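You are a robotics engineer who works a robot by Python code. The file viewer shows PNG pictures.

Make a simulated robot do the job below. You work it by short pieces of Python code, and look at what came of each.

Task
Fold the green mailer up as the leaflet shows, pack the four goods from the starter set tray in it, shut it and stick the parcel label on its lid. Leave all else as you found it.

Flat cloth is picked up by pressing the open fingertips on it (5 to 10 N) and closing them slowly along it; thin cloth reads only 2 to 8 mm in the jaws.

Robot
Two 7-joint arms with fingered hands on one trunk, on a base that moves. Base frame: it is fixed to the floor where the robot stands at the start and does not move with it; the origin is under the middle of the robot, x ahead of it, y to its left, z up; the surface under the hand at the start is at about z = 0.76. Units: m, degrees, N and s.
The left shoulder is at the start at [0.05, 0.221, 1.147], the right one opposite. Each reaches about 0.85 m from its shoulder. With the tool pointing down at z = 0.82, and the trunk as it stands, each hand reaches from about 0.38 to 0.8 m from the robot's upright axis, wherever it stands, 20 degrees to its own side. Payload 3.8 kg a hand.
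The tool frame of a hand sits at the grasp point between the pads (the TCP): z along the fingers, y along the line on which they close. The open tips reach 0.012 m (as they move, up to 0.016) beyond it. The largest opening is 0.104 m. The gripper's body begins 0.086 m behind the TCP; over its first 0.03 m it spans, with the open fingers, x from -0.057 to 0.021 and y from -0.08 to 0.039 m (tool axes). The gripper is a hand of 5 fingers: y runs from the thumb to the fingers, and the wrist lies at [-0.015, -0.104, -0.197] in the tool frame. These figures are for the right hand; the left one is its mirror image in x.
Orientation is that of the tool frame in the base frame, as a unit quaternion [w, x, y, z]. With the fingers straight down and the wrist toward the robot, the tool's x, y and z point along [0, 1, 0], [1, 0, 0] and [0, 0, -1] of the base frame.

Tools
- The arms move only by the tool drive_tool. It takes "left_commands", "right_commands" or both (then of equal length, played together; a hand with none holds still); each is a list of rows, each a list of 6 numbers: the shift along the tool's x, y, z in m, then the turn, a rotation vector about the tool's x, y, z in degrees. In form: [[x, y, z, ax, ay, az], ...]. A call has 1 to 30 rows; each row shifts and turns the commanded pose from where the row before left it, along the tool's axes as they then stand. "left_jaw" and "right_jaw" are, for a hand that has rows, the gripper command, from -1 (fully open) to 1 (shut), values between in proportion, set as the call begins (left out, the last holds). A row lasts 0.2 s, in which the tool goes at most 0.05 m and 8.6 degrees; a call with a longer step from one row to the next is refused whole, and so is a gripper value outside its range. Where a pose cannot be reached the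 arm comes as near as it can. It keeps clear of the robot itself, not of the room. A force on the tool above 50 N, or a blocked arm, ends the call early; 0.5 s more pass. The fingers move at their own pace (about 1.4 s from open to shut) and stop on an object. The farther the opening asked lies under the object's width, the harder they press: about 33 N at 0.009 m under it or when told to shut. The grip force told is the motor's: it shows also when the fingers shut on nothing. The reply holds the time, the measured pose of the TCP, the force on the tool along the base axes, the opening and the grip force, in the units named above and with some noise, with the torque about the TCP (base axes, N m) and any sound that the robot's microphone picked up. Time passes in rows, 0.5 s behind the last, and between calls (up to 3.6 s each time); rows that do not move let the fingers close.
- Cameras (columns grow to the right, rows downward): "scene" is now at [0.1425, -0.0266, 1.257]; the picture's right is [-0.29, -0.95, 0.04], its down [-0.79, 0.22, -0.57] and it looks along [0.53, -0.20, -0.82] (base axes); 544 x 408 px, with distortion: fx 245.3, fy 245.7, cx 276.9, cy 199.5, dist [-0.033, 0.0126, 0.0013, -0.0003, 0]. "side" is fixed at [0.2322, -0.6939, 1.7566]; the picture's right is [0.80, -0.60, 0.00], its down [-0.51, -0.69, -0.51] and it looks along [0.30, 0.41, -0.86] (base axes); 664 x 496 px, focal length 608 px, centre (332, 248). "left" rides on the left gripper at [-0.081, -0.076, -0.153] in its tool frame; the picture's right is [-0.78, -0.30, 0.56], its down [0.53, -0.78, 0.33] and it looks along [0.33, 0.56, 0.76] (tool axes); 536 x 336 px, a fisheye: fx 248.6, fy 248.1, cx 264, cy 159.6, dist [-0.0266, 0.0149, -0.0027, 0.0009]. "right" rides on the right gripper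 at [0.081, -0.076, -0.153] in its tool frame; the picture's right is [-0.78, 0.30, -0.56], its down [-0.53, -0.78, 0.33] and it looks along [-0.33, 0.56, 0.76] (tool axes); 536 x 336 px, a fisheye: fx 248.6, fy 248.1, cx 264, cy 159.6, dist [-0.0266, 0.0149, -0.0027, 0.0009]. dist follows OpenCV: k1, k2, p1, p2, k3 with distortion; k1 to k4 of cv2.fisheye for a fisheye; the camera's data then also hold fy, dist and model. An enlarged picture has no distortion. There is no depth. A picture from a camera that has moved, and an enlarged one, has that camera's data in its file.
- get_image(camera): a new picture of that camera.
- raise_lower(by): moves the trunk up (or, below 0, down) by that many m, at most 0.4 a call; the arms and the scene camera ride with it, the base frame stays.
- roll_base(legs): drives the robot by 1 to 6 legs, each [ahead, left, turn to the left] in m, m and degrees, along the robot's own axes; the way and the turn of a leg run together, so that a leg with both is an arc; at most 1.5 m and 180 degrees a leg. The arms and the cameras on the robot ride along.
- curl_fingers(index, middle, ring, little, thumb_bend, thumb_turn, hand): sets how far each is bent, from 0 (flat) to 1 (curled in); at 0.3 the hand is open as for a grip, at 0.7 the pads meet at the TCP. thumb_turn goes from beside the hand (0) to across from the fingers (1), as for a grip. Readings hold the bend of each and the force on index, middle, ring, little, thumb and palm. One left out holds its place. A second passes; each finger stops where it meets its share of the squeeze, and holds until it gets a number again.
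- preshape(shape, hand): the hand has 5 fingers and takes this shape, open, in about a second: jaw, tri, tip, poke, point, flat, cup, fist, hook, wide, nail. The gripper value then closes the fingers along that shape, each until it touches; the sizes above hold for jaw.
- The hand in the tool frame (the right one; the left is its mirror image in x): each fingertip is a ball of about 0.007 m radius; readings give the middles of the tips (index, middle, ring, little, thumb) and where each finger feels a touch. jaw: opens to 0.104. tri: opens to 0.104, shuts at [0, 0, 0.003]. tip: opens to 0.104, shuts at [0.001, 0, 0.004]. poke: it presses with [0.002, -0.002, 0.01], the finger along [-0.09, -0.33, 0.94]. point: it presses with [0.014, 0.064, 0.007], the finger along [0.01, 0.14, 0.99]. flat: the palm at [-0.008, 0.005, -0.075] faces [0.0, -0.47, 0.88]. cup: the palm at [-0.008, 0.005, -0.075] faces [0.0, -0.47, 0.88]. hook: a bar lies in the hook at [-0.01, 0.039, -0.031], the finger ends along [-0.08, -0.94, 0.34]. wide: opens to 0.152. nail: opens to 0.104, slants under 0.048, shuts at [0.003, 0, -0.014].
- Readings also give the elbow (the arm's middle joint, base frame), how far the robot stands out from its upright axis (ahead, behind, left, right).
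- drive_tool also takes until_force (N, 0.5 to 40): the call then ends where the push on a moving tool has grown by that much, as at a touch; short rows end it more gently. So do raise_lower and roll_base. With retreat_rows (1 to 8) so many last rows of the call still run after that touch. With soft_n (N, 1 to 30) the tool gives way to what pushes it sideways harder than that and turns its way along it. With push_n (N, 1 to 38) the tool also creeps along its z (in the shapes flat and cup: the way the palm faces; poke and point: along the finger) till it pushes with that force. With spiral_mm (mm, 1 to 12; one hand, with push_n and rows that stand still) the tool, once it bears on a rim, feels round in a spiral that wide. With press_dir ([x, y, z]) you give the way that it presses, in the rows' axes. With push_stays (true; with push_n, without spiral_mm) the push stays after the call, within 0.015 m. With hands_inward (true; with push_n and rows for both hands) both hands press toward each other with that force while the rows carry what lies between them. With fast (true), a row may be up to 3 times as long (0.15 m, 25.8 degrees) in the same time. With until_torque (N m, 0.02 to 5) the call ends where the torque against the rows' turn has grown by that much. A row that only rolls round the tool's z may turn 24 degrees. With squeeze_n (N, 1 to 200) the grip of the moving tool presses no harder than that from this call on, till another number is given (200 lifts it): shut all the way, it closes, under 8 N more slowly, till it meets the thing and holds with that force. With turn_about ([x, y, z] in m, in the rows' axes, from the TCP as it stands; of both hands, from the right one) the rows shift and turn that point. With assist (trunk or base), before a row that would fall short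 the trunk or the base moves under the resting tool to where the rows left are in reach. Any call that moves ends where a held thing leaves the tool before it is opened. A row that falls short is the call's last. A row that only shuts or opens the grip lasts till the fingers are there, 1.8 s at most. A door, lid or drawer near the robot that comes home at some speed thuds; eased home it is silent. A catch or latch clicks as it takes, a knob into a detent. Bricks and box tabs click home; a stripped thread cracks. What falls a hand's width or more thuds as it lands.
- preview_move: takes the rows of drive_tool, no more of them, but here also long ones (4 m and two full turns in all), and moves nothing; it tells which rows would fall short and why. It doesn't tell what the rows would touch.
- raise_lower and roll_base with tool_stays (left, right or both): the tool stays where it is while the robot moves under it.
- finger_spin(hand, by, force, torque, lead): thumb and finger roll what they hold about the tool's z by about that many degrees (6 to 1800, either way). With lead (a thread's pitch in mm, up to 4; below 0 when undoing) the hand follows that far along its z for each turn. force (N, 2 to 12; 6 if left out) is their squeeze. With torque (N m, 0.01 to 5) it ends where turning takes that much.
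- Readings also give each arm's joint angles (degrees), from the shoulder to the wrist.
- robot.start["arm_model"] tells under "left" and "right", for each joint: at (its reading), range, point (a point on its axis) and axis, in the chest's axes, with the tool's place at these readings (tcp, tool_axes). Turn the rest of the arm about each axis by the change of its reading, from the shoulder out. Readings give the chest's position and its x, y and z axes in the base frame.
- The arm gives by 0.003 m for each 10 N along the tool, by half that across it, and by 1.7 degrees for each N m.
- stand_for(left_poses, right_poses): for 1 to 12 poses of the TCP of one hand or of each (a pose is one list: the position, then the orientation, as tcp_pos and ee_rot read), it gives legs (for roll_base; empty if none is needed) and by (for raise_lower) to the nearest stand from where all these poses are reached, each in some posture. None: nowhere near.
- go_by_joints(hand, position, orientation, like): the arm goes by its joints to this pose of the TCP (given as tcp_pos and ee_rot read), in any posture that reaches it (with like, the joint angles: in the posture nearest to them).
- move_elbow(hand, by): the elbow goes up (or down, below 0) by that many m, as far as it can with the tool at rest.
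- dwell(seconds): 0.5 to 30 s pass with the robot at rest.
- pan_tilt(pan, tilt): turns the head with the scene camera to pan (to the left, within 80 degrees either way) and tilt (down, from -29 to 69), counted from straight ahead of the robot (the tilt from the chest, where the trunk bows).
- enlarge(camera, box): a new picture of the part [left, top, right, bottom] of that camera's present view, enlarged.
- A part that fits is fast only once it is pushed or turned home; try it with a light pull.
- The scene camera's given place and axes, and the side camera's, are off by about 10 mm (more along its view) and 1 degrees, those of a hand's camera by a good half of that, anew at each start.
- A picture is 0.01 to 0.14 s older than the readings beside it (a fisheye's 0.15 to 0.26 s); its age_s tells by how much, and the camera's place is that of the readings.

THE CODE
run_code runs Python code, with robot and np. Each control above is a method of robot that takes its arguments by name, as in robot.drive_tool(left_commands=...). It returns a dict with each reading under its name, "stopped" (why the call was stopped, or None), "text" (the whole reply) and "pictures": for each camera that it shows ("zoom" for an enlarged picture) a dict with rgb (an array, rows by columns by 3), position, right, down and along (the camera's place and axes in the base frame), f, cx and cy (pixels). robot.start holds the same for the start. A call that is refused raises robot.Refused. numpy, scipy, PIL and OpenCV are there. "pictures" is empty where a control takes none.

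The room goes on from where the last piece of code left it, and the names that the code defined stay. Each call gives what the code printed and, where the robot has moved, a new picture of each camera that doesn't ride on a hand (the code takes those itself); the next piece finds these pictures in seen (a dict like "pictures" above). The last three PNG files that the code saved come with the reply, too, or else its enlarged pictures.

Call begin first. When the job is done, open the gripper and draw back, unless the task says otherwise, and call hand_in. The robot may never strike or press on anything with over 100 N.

Request:
begin()

```text
The code runs in /workdir/runs/start0.
clock: 0.0
left_tcp_pos: [0.5021, -0.0075, 1.0166]
left_ee_rot: [0.0, 0.707, 0.707, 0.0]
left_force: [0.2, 0.6, 0.0]
left_wrist_torque: [0.0, 0.02, -0.01]
left_width: 0.1037
left_gripper_force: 0.0
left_shape: jaw
left_bend: [0.3, 0.3, 0.3, 0.3, 0.3, 0.97]
left_finger forces: [0.0, 0.0, 0.0, 0.0, 0.0, 0.0]
left_fingertips: [[-0.0061, 0.0577, 0.0029], [0.0105, 0.0595, 0.0046], [0.0281, 0.0598, 0.0001], [0.0424, 0.057, -0.0184], [-0.0002, -0.0596, 0.003]]
left_joint angles: [65.3, 9.1, -45.8, 108.2, 22.7, -114.7, 52.6]
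left_elbow: [0.3049, 0.2444, 1.006]
right_tcp_pos: [0.3916, -0.3991, 1.0218]
right_ee_rot: [0.001, 0.707, 0.707, 0.0]
right_force: [0.4, 0.3, -0.6]
right_wrist_torque: [0.01, 0.0, 0.0]
right_width: 0.1038
right_gripper_force: 0.1
right_shape: jaw
right_bend: [0.3, 0.3, 0.3, 0.3, 0.3, 0.97]
right_finger forces: [0.0, 0.0, 0.0, 0.1, 0.0, 0.0]
right_fingertips: [[0.006, 0.0581, 0.0029], [-0.0113, 0.0592, 0.0043], [-0.0286, 0.0584, 0.0001], [-0.0432, 0.0568, -0.019], [-0.0004, -0.0593, 0.0012]]
right_joint angles: [47.5, 126.3, -39.6, 131.0, 101.4, -41.3, 21.7]
right_elbow: [-0.0336, -0.4679, 1.2815]
trunk travel left (down, up): [-0.225, 0.231]
robot x, y, heading: [0.0009, -0.0014, -0.2]
stands out: [0.578, 0.316, 0.314, 0.54]
chest position: [0.0122, 0.0002, 1.1519]
chest axes: [[0.99, 0.0, -0.141], [0.0, 1.0, 0.0001], [0.141, -0.0001, 0.99]]
head pan, tilt: [-17.2, 47.6]
at 0 s; pictures: scene, side
```

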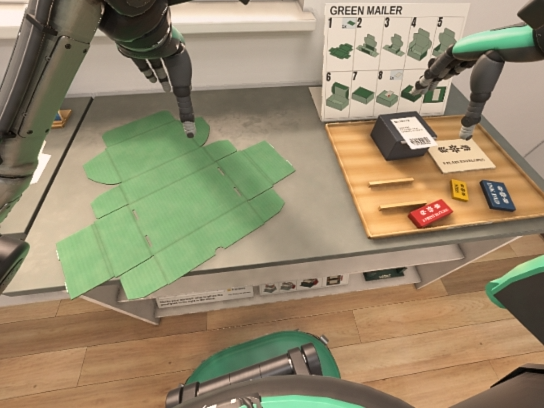

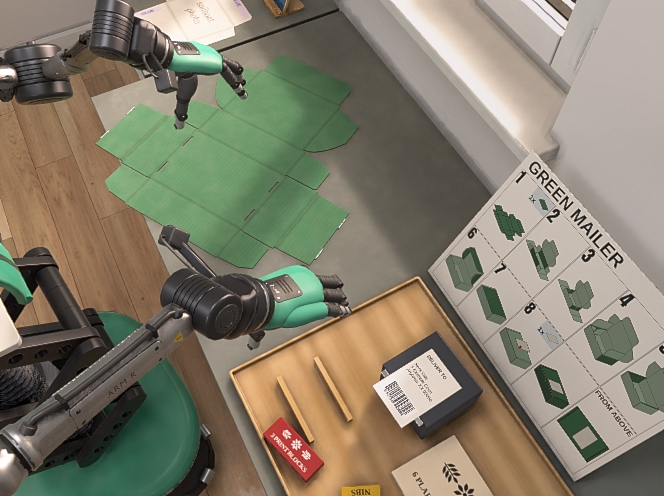

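```python
import numpy as np, cv2
from PIL import Image
print(robot.start.keys())
print(robot.start['arm_model'])
def save(p,name):
    Image.fromarray(p['rgb']).save(name)
r=robot.enlarge(camera='scene',box=[315,0,475,120]); save(r['pictures']['zoom'],'a.png'); print(r['text'])
r=robot.enlarge(camera='side',box=[420,140,664,490]); save(r['pictures']['zoom'],'b.png')
r=robot.enlarge(camera='scene',box=[320,100,544,250]); save(r['pictures']['zoom'],'c.png')
```

```text
dict_keys(['stopped', 'text', 'clock', 'left_tcp_pos', 'left_ee_rot', 'left_force', 'left_wrist_torque', 'left_width', 'left_gripper_force', 'left_shape', 'left_bend', 'left_finger forces', 'left_fingertips', 'left_joint angles', 'left_elbow', 'right_tcp_pos', 'right_ee_rot', 'right_force', 'right_wrist_torque', 'right_width', 'right_gripper_force', 'right_shape', 'right_bend', 'right_finger forces', 'right_fingertips', 'right_joint angles', 'right_elbow', 'trunk travel left (down, up)', 'robot x, y, heading', 'stands out', 'chest position', 'chest axes', 'head pan, tilt', 'pictures', 'arm_model'])
{'left': {'at': [65.32, 9.08, -45.79, 108.16, 22.73, -114.66, 52.58], 'range': [[-66.0, 170.0], [-23.0, 147.0], [-147.0, 147.0], [2.0, 144.0], [-164.0, 164.0], [-115.0, 115.0], [-172.0, 172.0]], 'point': [[0.0397, 0.1522, 0.0002], [0.0397, 0.2212, 0.0002], [0.1184, 0.235, -0.0359], [0.3134, 0.2464, -0.1028], [0.3522, 0.1685, -0.037], [0.3733, 0.0076, 0.1159], [0.4123, 0.0076, 0.0771]], 'axis': [[0.0, -1.0, 0.0001], [0.4173, 0.0001, 0.9088], [-0.8974, -0.1578, 0.4121], [-0.1991, -0.6886, -0.6973], [-0.0946, 0.7217, -0.6857], [-0.5606, -0.6078, -0.5624], [-0.7082, 0.0, 0.706]], 'slides': [False, False, False, False, False, False, False], 'tcp': [0.5045, -0.0074, -0.0646], 'tool_axes': [[-0.0001, 1.0, -0.0001], [0.99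, 0.0001, 0.1408], [0.1408, -0.0001, -0.99]]}, 'right': {'at': [47.5, 126.28, -39.61, 130.99, 101.41, -41.33, 21.71], 'range': [[-66.0, 170.0], [-23.0, 147.0], [-147.0, 147.0], [2.0, 144.0], [-164.0, 164.0], [-115.0, 115.0], [-172.0, 172.0]], 'point': [[0.0397, -0.152, 0.0002], [0.0397, -0.221, 0.0003], [0.0015, -0.2916, 0.0353], [-0.0611, -0.4675, 0.1235], [0.0479, -0.4672, 0.1267], [0.2632, -0.4128, 0.1054], [0.3021, -0.4128, 0.0666]], 'axis': [[0.0, -1.0, 0.0001], [-0.6755, -0.0001, -0.7374], [-0.4363, -0.8061, 0.3997], [-0.0273, 0.4559, 0.8896], [0.9651, 0.2441, -0.0954], [0.2609, -0.9292, 0.2618], [0.7084, 0.0, -0.7058]], 'slides': [False, False, False, False, False, False, False], 'tcp': [0.3944, -0.3978, -0.0751], 'tool_axes': [[0.0002, 1.0, 0.0002], [0.99, -0.0003, 0.141], [0.141, 0.0002, -0.99]]}}
3.28 times; it has an f, cx and cy of its own
at 0 s; pictures: a.png, b.png, c.png
```

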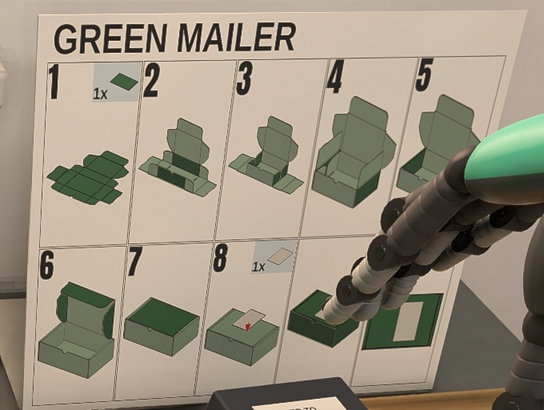

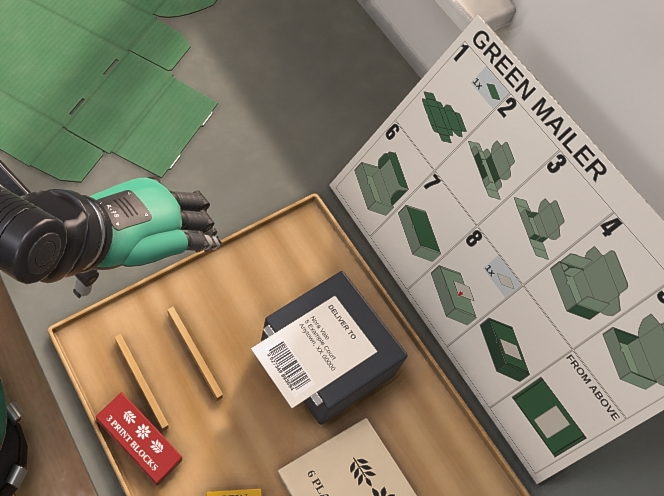

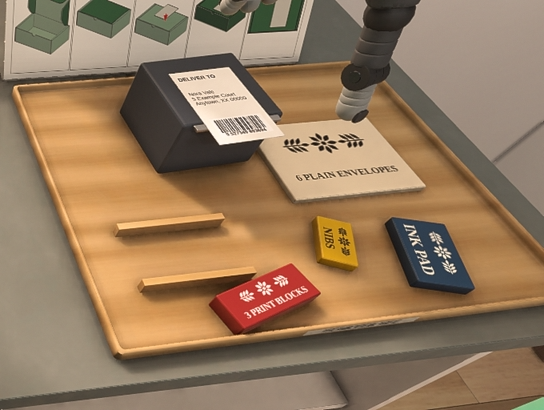

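```python
def zoom(cam,box,name,scale=None):
    r=robot.enlarge(camera=cam,box=box); p=r['pictures']['zoom']
    im=Image.fromarray(p['rgb'])
    if scale: im=im.resize((int(im.width*scale),int(im.height*scale)),Image.LANCZOS)
    im.save(name); return p
zoom('scene',[322,15,412,75],'a.png',2)
zoom('scene',[150,255,420,320],'b.png',2)
zoom('scene',[40,100,310,310],'c.png',2)
```

```text
at 0 s; pictures: a.png, b.png, c.png
```

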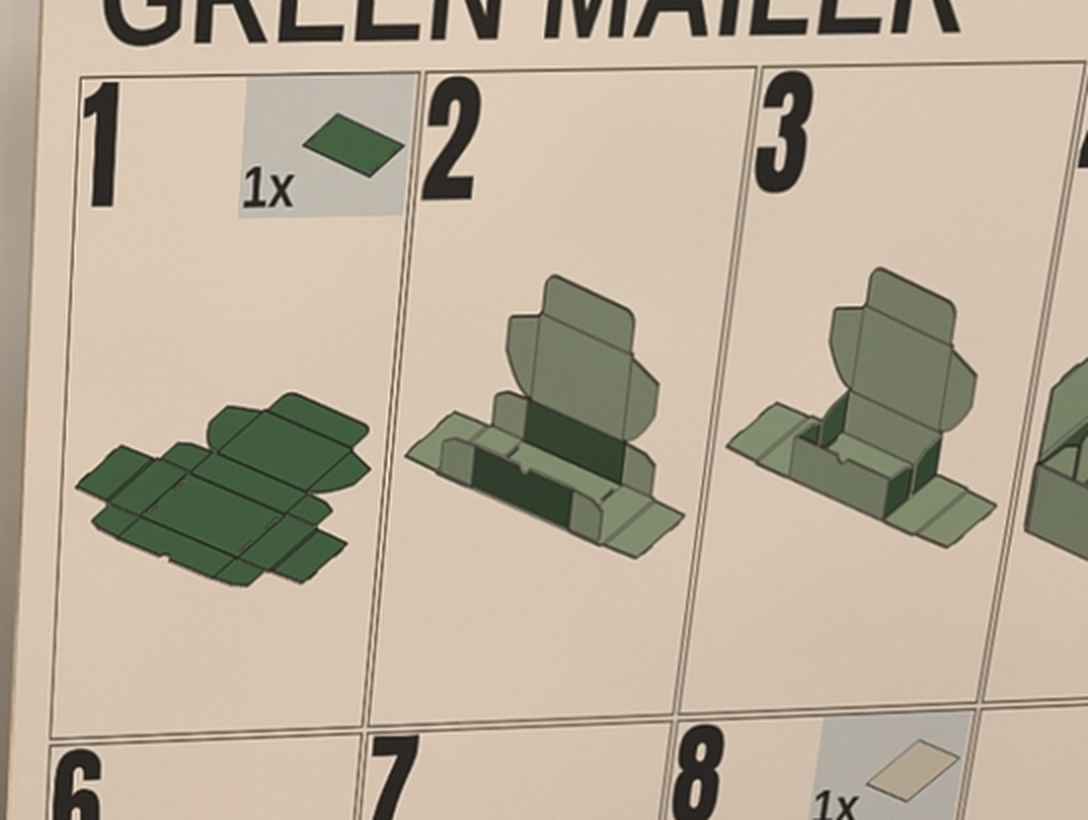

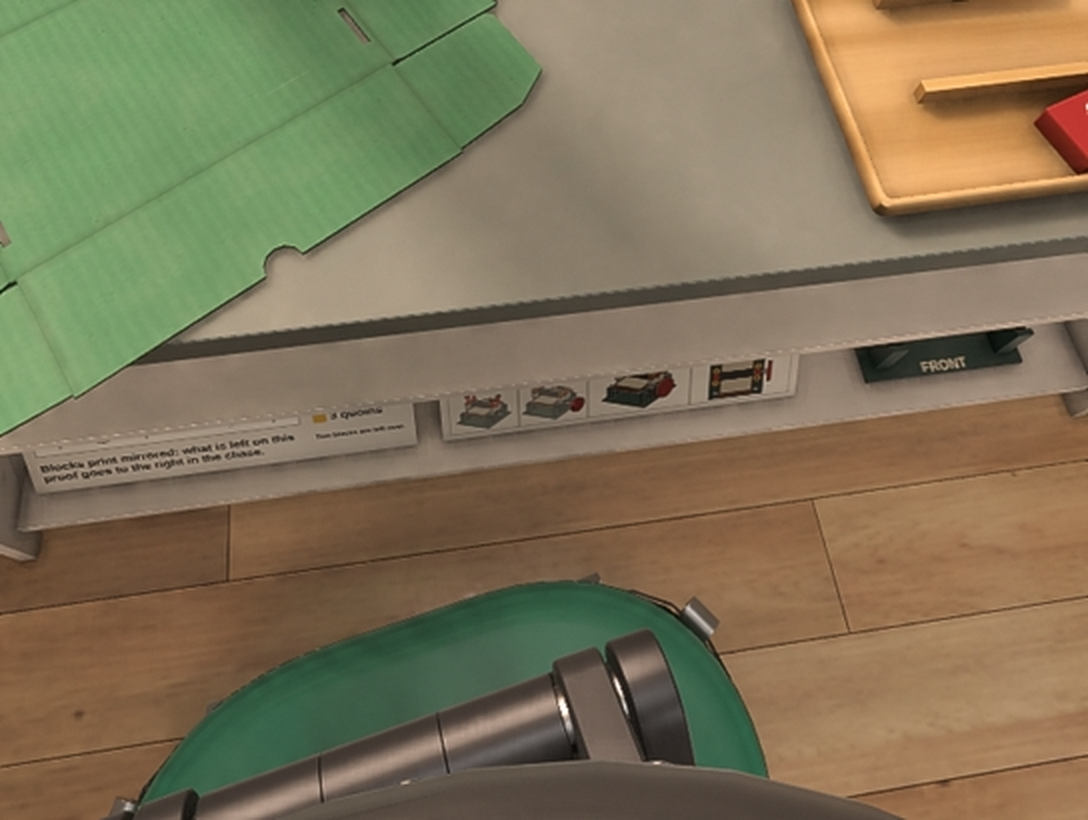

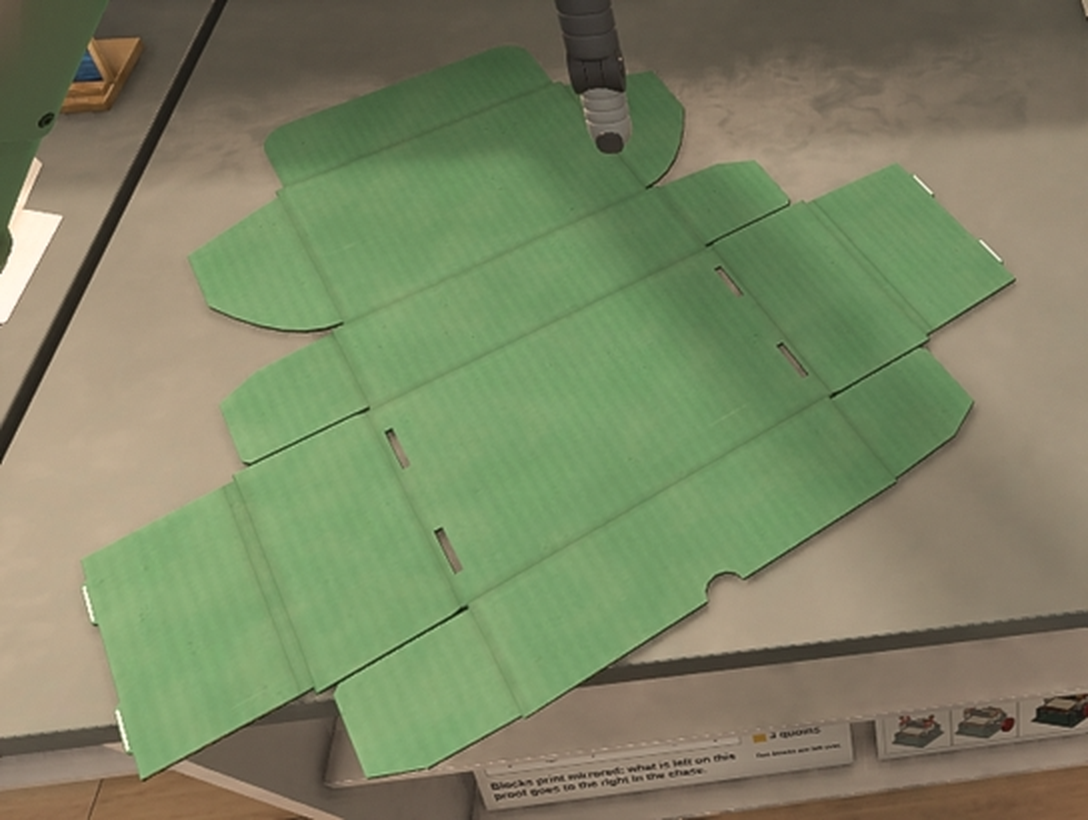

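```python
zoom('scene',[395,15,475,75],'a.png',2)
zoom('scene',[320,65,410,122],'b.png',2)
zoom('side',[560,290,664,420],'c.png',1.5)
```

```text
at 0 s; pictures: a.png, b.png, c.png
```

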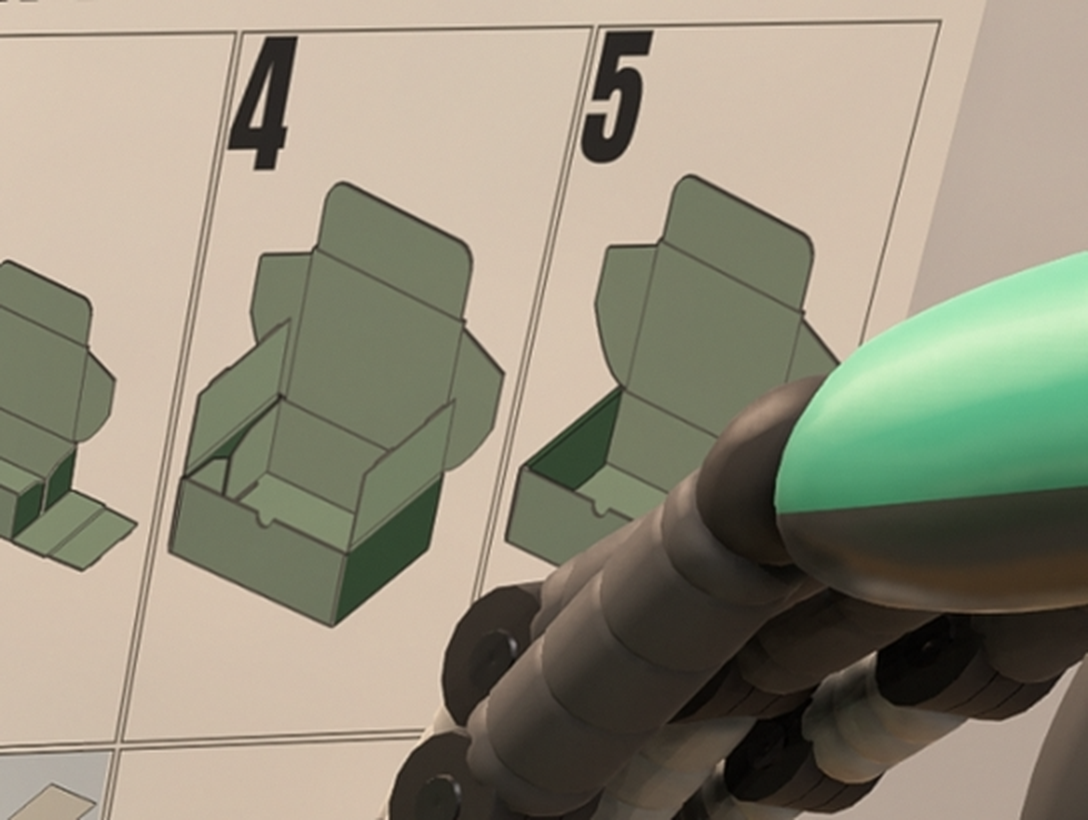

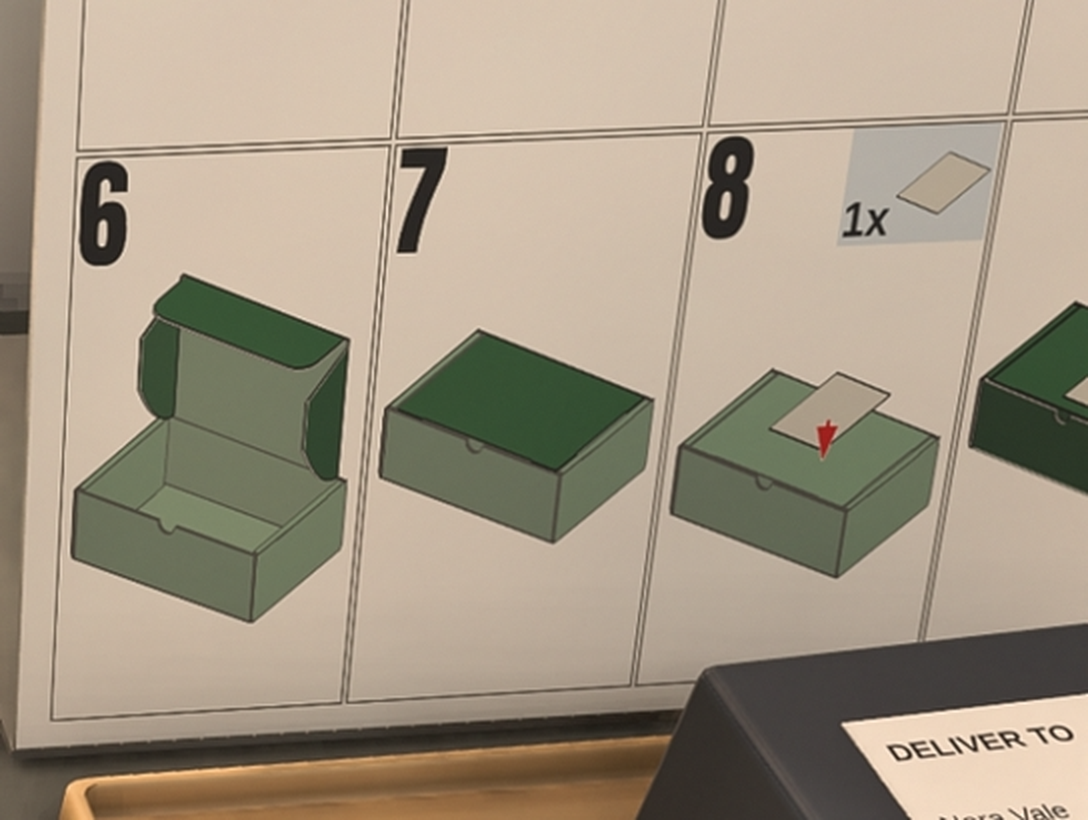

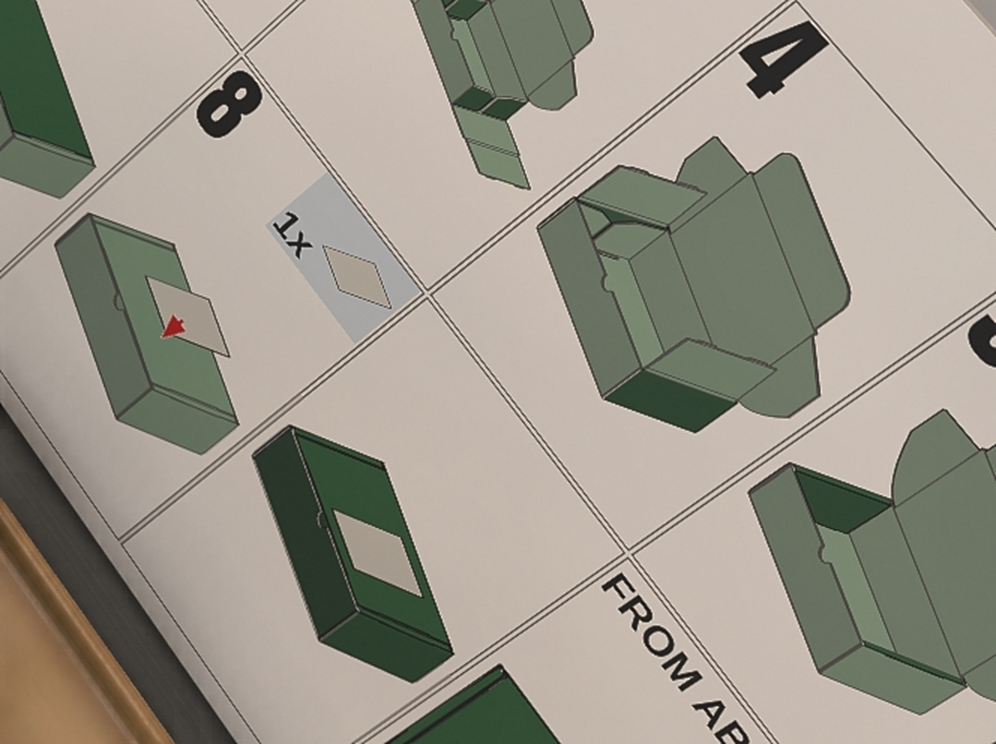

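```python
for c,n in (('left','a.png'),('right','b.png')):
    r=robot.get_image(camera=c); p=r['pictures'][c]; Image.fromarray(p['rgb']).resize((1072,672),Image.LANCZOS).save(n)
    print({k:v for k,v in p.items() if k!='rgb'})
zoom('side',[490,320,650,490],'c.png',1.5)
print({k:v for k,v in robot.start['pictures']['scene'].items() if k!='rgb'})
print({k:v for k,v in robot.start['pictures']['side'].items() if k!='rgb'})
```

```text
{'position': array([ 0.4258, -0.0891,  1.1694]), 'right': array([-0.2972, -0.7762, -0.556 ]), 'down': array([-0.7767,  0.5352, -0.3321]), 'along': array([ 0.5554,  0.3331, -0.7619]), 'f': 248.6, 'cx': 264.0, 'cy': 159.6, 'fy': 248.1, 'dist': array([-0.0266,  0.0149, -0.0027,  0.0009]), 'model': 'fisheye', 'age_s': 0.163}
{'position': array([ 0.3142, -0.3162,  1.1741]), 'right': array([ 0.296, -0.776,  0.557]), 'down': array([-0.7774, -0.5345, -0.3315]), 'along': array([ 0.555 , -0.3349, -0.7615]), 'f': 248.6, 'cx': 264.0, 'cy': 159.6, 'fy': 248.1, 'dist': array([-0.0266,  0.0149, -0.0027,  0.0009]), 'model': 'fisheye', 'age_s': 0.221}
{'position': array([ 0.1425, -0.0266,  1.257 ]), 'right': array([-0.2935, -0.955 ,  0.0417]), 'down': array([-0.7929,  0.2189, -0.5686]), 'along': array([ 0.5339, -0.2   , -0.8215]), 'f': 245.3, 'cx': 276.9, 'cy': 199.5, 'fy': 245.7, 'dist': array([-0.033 ,  0.0126,  0.0013, -0.0003,  0.    ]), 'model': 'radial', 'age_s': 0.103}
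{'position': array([ 0.2322, -0.6939,  1.7566]), 'right': array([ 0.8021, -0.5973,  0.    ]), 'down': array([-0.5145, -0.691 , -0.5077]), 'along': array([ 0.3033,  0.4072, -0.8615]), 'f': 607.5, 'cx': 332.0, 'cy': 248.0, 'age_s': 0.105}
at 0 s; pictures: a.png, b.png, c.png
```

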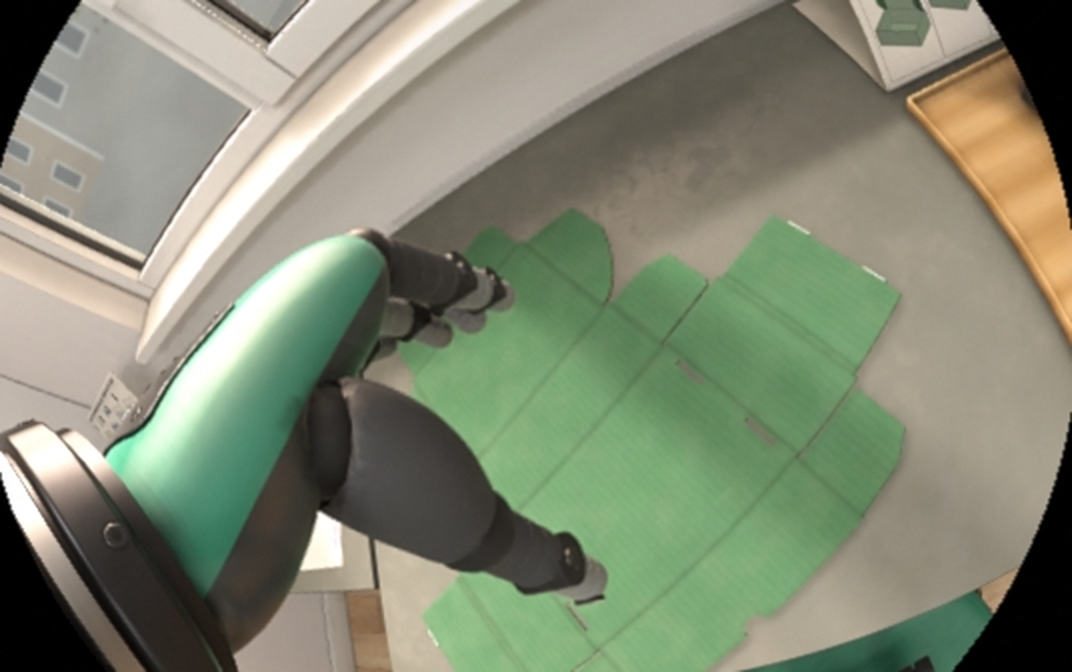

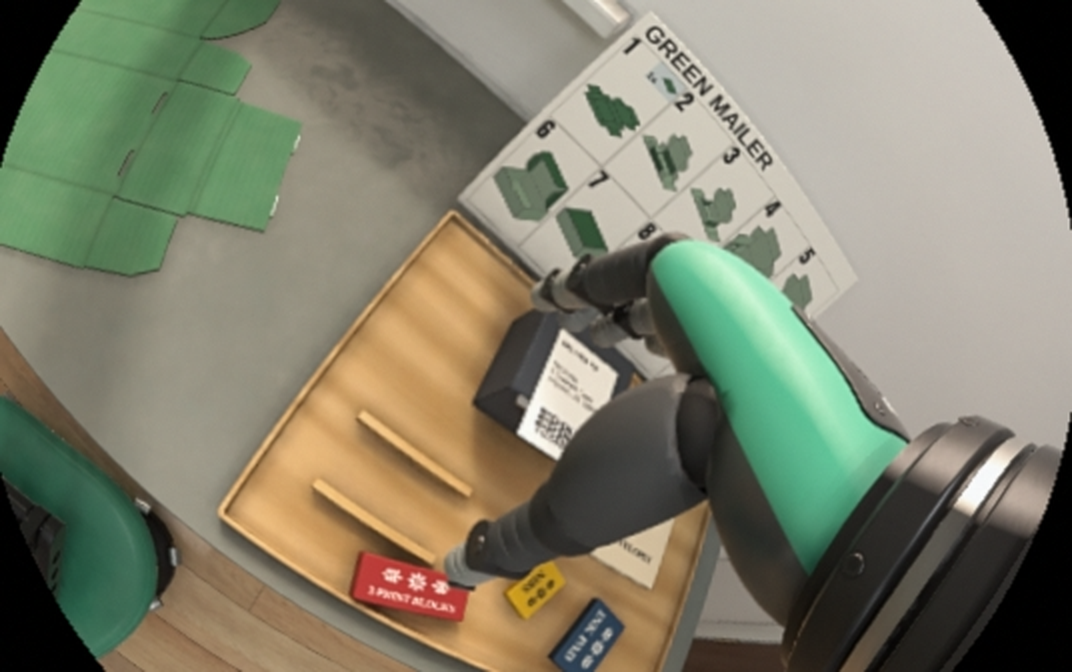

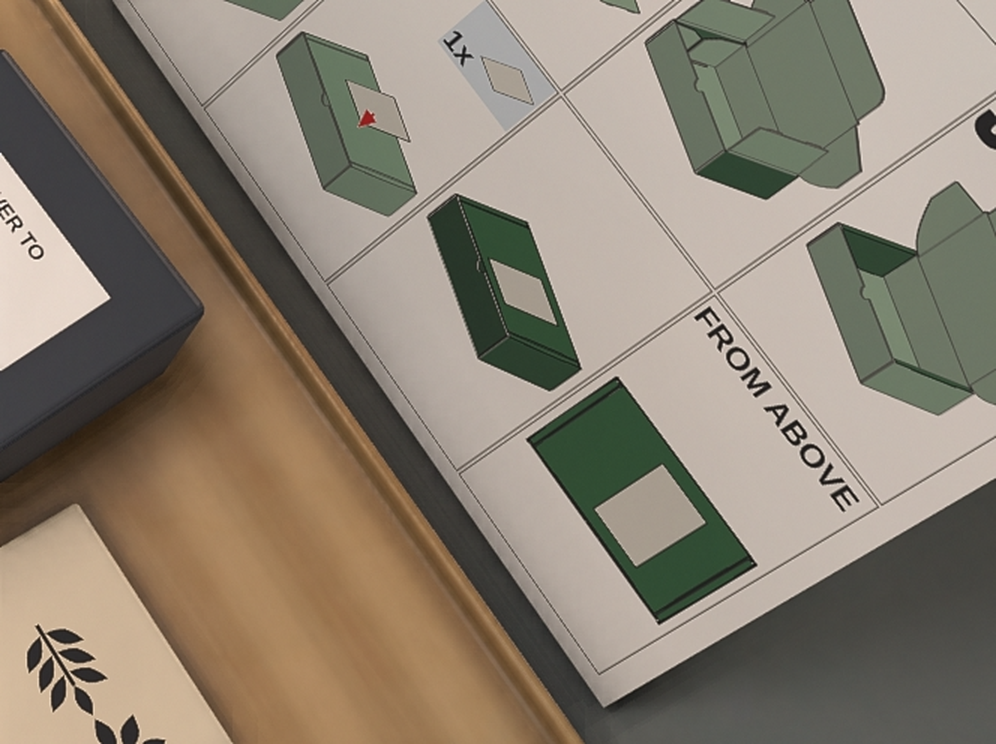

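```python
lib = r'''
import numpy as np, cv2
from PIL import Image
from scipy.spatial.transform import Rotation as Rot, Slerp
np.set_printoptions(precision=4,suppress=True,linewidth=160)
def camR(p):
    R=np.array([p['right'],p['down'],p['along']],float)
    u,_,vt=np.linalg.svd(R); return u@vt
def proj(p,P):
    P=np.asarray(P,float); sh=P.shape[:-1]; P=P.reshape(-1,3)
    c=(P-p['position'])@camR(p).T
    f=p['f']; fy=p.get('fy',f); m=p.get('model',None)
    if m=='fisheye':
        r=np.hypot(c[:,0],c[:,1]); th=np.arctan2(r,c[:,2]); k=p['dist']
        td=th*(1+k[0]*th**2+k[1]*th**4+k[2]*th**6+k[3]*th**8)
        x=c[:,0]/np.maximum(r,1e-9)*td; y=c[:,1]/np.maximum(r,1e-9)*td
    else:
        z=np.maximum(c[:,2],1e-4); x=c[:,0]/z; y=c[:,1]/z
        if m is not None and 'dist' in p:
            k=p['dist']; r2=x*x+y*y; d=1+k[0]*r2+k[1]*r2**2+k[4]*r2**3
            x,y=x*d+2*k[2]*x*y+k[3]*(r2+2*x*x), y*d+k[2]*(r2+2*y*y)+2*k[3]*x*y
    return np.stack([f*x+p['cx'],fy*y+p['cy']],-1).reshape(*sh,2)
def ray(p,uv):
    uv=np.asarray(uv,float).reshape(-1,1,2); f=p['f']; fy=p.get('fy',f); m=p.get('model',None)
    K=np.array([[f,0,p['cx']],[0,fy,p['cy']],[0,0,1.]])
    if m=='fisheye': n=cv2.fisheye.undistortPoints(uv,K,np.array(p['dist']))
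    elif m is not None and 'dist' in p: n=cv2.undistortPoints(uv,K,np.array(p['dist']))
    else: n=(uv-[p['cx'],p['cy']])/[f,fy]
    n=n.reshape(-1,2); d=np.c_[n,np.ones(len(n))]@camR(p)
    return d/np.linalg.norm(d,axis=1,keepdims=True)
def onz(p,uv,z):
    d=ray(p,uv); t=(z-p['position'][2])/d[:,2]; return (p['position']+d*t[:,None]).squeeze()
def tri(obs):
    A=np.zeros((3,3)); b=np.zeros(3)
    for p,uv in obs:
        d=ray(p,uv)[0]; M=np.eye(3)-np.outer(d,d); A+=M; b+=M@p['position']
    X=np.linalg.solve(A,b)
    e=[np.linalg.norm(np.cross(ray(p,uv)[0],X-p['position'])) for p,uv in obs]
    return X,np.array(e)
def topdown(p,x0,x1,y0,y1,z,res=0.001,grid=0.05):
    xs=np.arange(x1,x0,-res); ys=np.arange(y1,y0,-res)
    X,Y=np.meshgrid(xs,ys,indexing='ij'); uv=proj(p,np.stack([X,Y,np.full_like(X,z)],-1)).astype(np.float32)
    im=cv2.remap(np.ascontiguousarray(p['rgb']),uv[...,0],uv[...,1],cv2.INTER_CUBIC)
    if grid:
        for x in np.arange(np.ceil(x0/grid)*grid,x1,grid):
            r=int(round((x1-x)/res)); cv2.line(im,(0,r),(12,r),(255,0,0),1); cv2.putText(im,'%.2f'%x,(14,r+4),0,0.4,(255,0,0),1)
            for y in np.arange(np.ceil(y0/grid)*grid,y1,grid):
                c=int(round((y1-y)/res)); cv2.circle(im,(c,r),1,(255,0,0),-1)
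        for y in np.arange(np.ceil(y0/grid)*grid,y1,grid):
            c=int(round((y1-y)/res)); cv2.putText(im,'%.2f'%y,(c-15,12),0,0.4,(255,0,0),1)
    return im
def sv(im,name,scale=1):
    if isinstance(im,dict): im=im['rgb']
    I=Image.fromarray(im)
    if scale!=1: I=I.resize((int(I.width*scale),int(I.height*scale)),Image.LANCZOS)
    I.save(name)
def q2R(q): return Rot.from_quat([q[1],q[2],q[3],q[0]]).as_matrix()
def R2q(R):
    q=Rot.from_matrix(R).as_quat(); return [float(q[3]),float(q[0]),float(q[1]),float(q[2])]
def Rx(a): return Rot.from_euler('x',a,degrees=True).as_matrix()
def Ry(a): return Rot.from_euler('y',a,degrees=True).as_matrix()
def Rz(a): return Rot.from_euler('z',a,degrees=True).as_matrix()
RD=np.array([[0,1,0],[1,0,0],[0,0,-1.]])
'''
open('lib.py','w').write(lib); exec(lib)
P0=robot.start['pictures']
sv(topdown(P0['scene'],0.15,0.85,-0.75,0.45,0.76),'a.png')
sv(topdown(P0['side'],0.15,0.85,-0.75,0.45,0.76),'b.png')
```

```text
at 0 s; pictures: a.png, b.png
```

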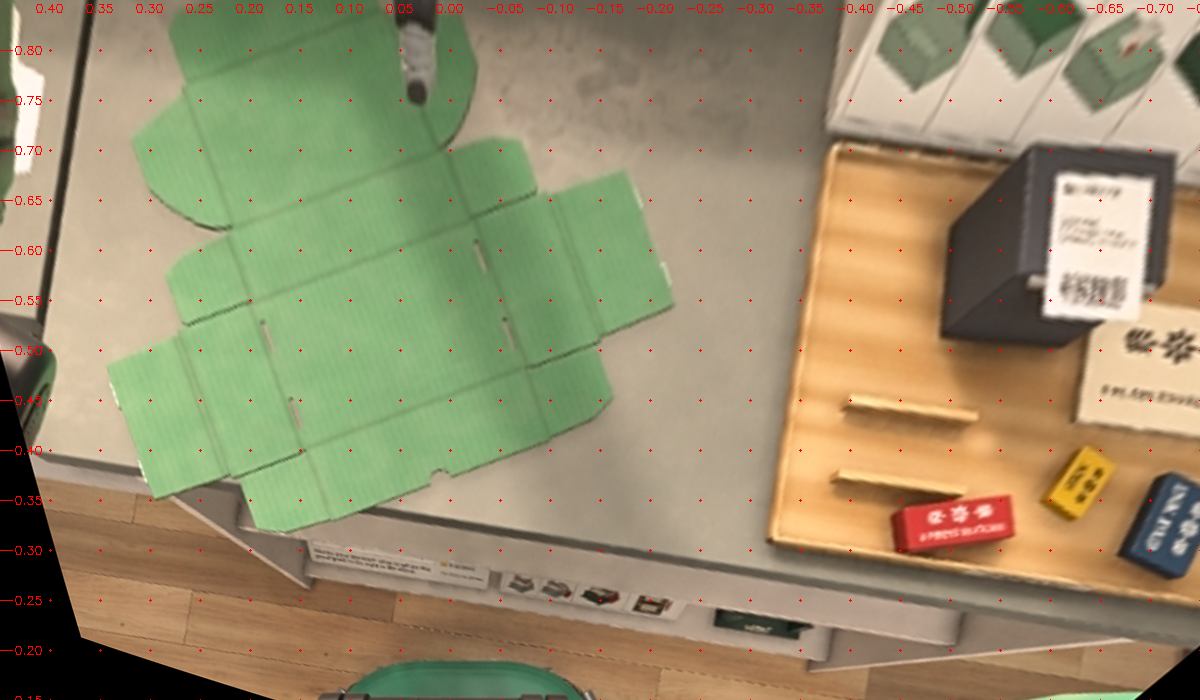

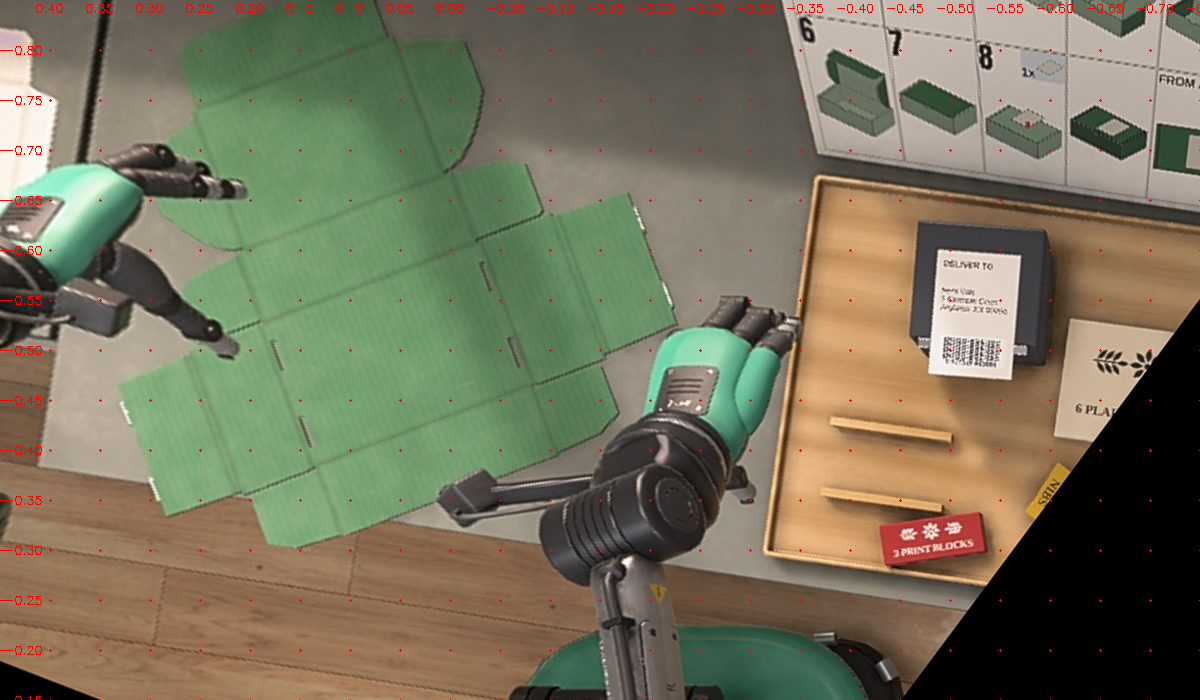

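```python
import time,datetime
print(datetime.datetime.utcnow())
r=robot.pan_tilt(pan=-55,tilt=45); print(r['text']); 
p=robot.get_image(camera='scene')['pictures']['scene']; sv(p,'a.png',2); Pr=p
zoom('scene',[150,130,400,330],'b.png',2)
r=robot.pan_tilt(pan=35,tilt=35)
p=robot.get_image(camera='scene')['pictures']['scene']; sv(p,'c.png',2); Pl=p
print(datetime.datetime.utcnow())
```

```text
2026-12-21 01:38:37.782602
clock: 1.4
left_tcp_pos: [0.5021, -0.0075, 1.0166]
left_ee_rot: [0.0, 0.707, 0.707, 0.0]
left_force: [0.0, -0.6, 1.1]
left_wrist_torque: [-0.02, 0.02, 0.01]
left_width: 0.1037
left_gripper_force: 0.0
left_shape: jaw
left_bend: [0.3, 0.3, 0.3, 0.3, 0.3, 0.97]
left_finger forces: [0.0, 0.0, 0.0, 0.1, 0.0, 0.0]
left_fingertips: [[-0.0061, 0.0577, 0.0029], [0.0105, 0.0595, 0.0046], [0.0281, 0.0598, 0.0001], [0.0424, 0.057, -0.0184], [-0.0002, -0.0596, 0.003]]
left_joint angles: [65.3, 9.1, -45.8, 108.2, 22.7, -114.7, 52.6]
left_elbow: [0.3049, 0.2444, 1.006]
right_tcp_pos: [0.3916, -0.3991, 1.0218]
right_ee_rot: [0.001, 0.707, 0.707, 0.0]
right_force: [-0.9, 0.1, 0.3]
right_wrist_torque: [0.01, 0.04, 0.01]
right_width: 0.1038
right_gripper_force: 0.1
right_shape: jaw
right_bend: [0.3, 0.3, 0.3, 0.3, 0.3, 0.97]
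right_finger forces: [0.0, 0.1, 0.0, 0.1, 0.0, 0.1]
right_fingertips: [[0.006, 0.0581, 0.0029], [-0.0113, 0.0592, 0.0043], [-0.0286, 0.0584, 0.0001], [-0.0432, 0.0568, -0.019], [-0.0004, -0.0593, 0.0012]]
right_joint angles: [47.5, 126.3, -39.6, 131.0, 101.4, -41.3, 21.7]
right_elbow: [-0.0336, -0.4679, 1.2815]
trunk travel left (down, up): [-0.225, 0.231]
robot x, y, heading: [0.0009, -0.0014, -0.2]
stands out: [0.578, 0.316, 0.314, 0.54]
chest position: [0.0121, 0.0002, 1.1519]
chest axes: [[0.99, 0.0, -0.141], [0.0, 1.0, 0.0001], [0.141, -0.0001, 0.99]]
head pan, tilt: [-54.9, 45.0]
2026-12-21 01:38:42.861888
at 3 s; pictures: scene, side, a.png, b.png, c.png
```

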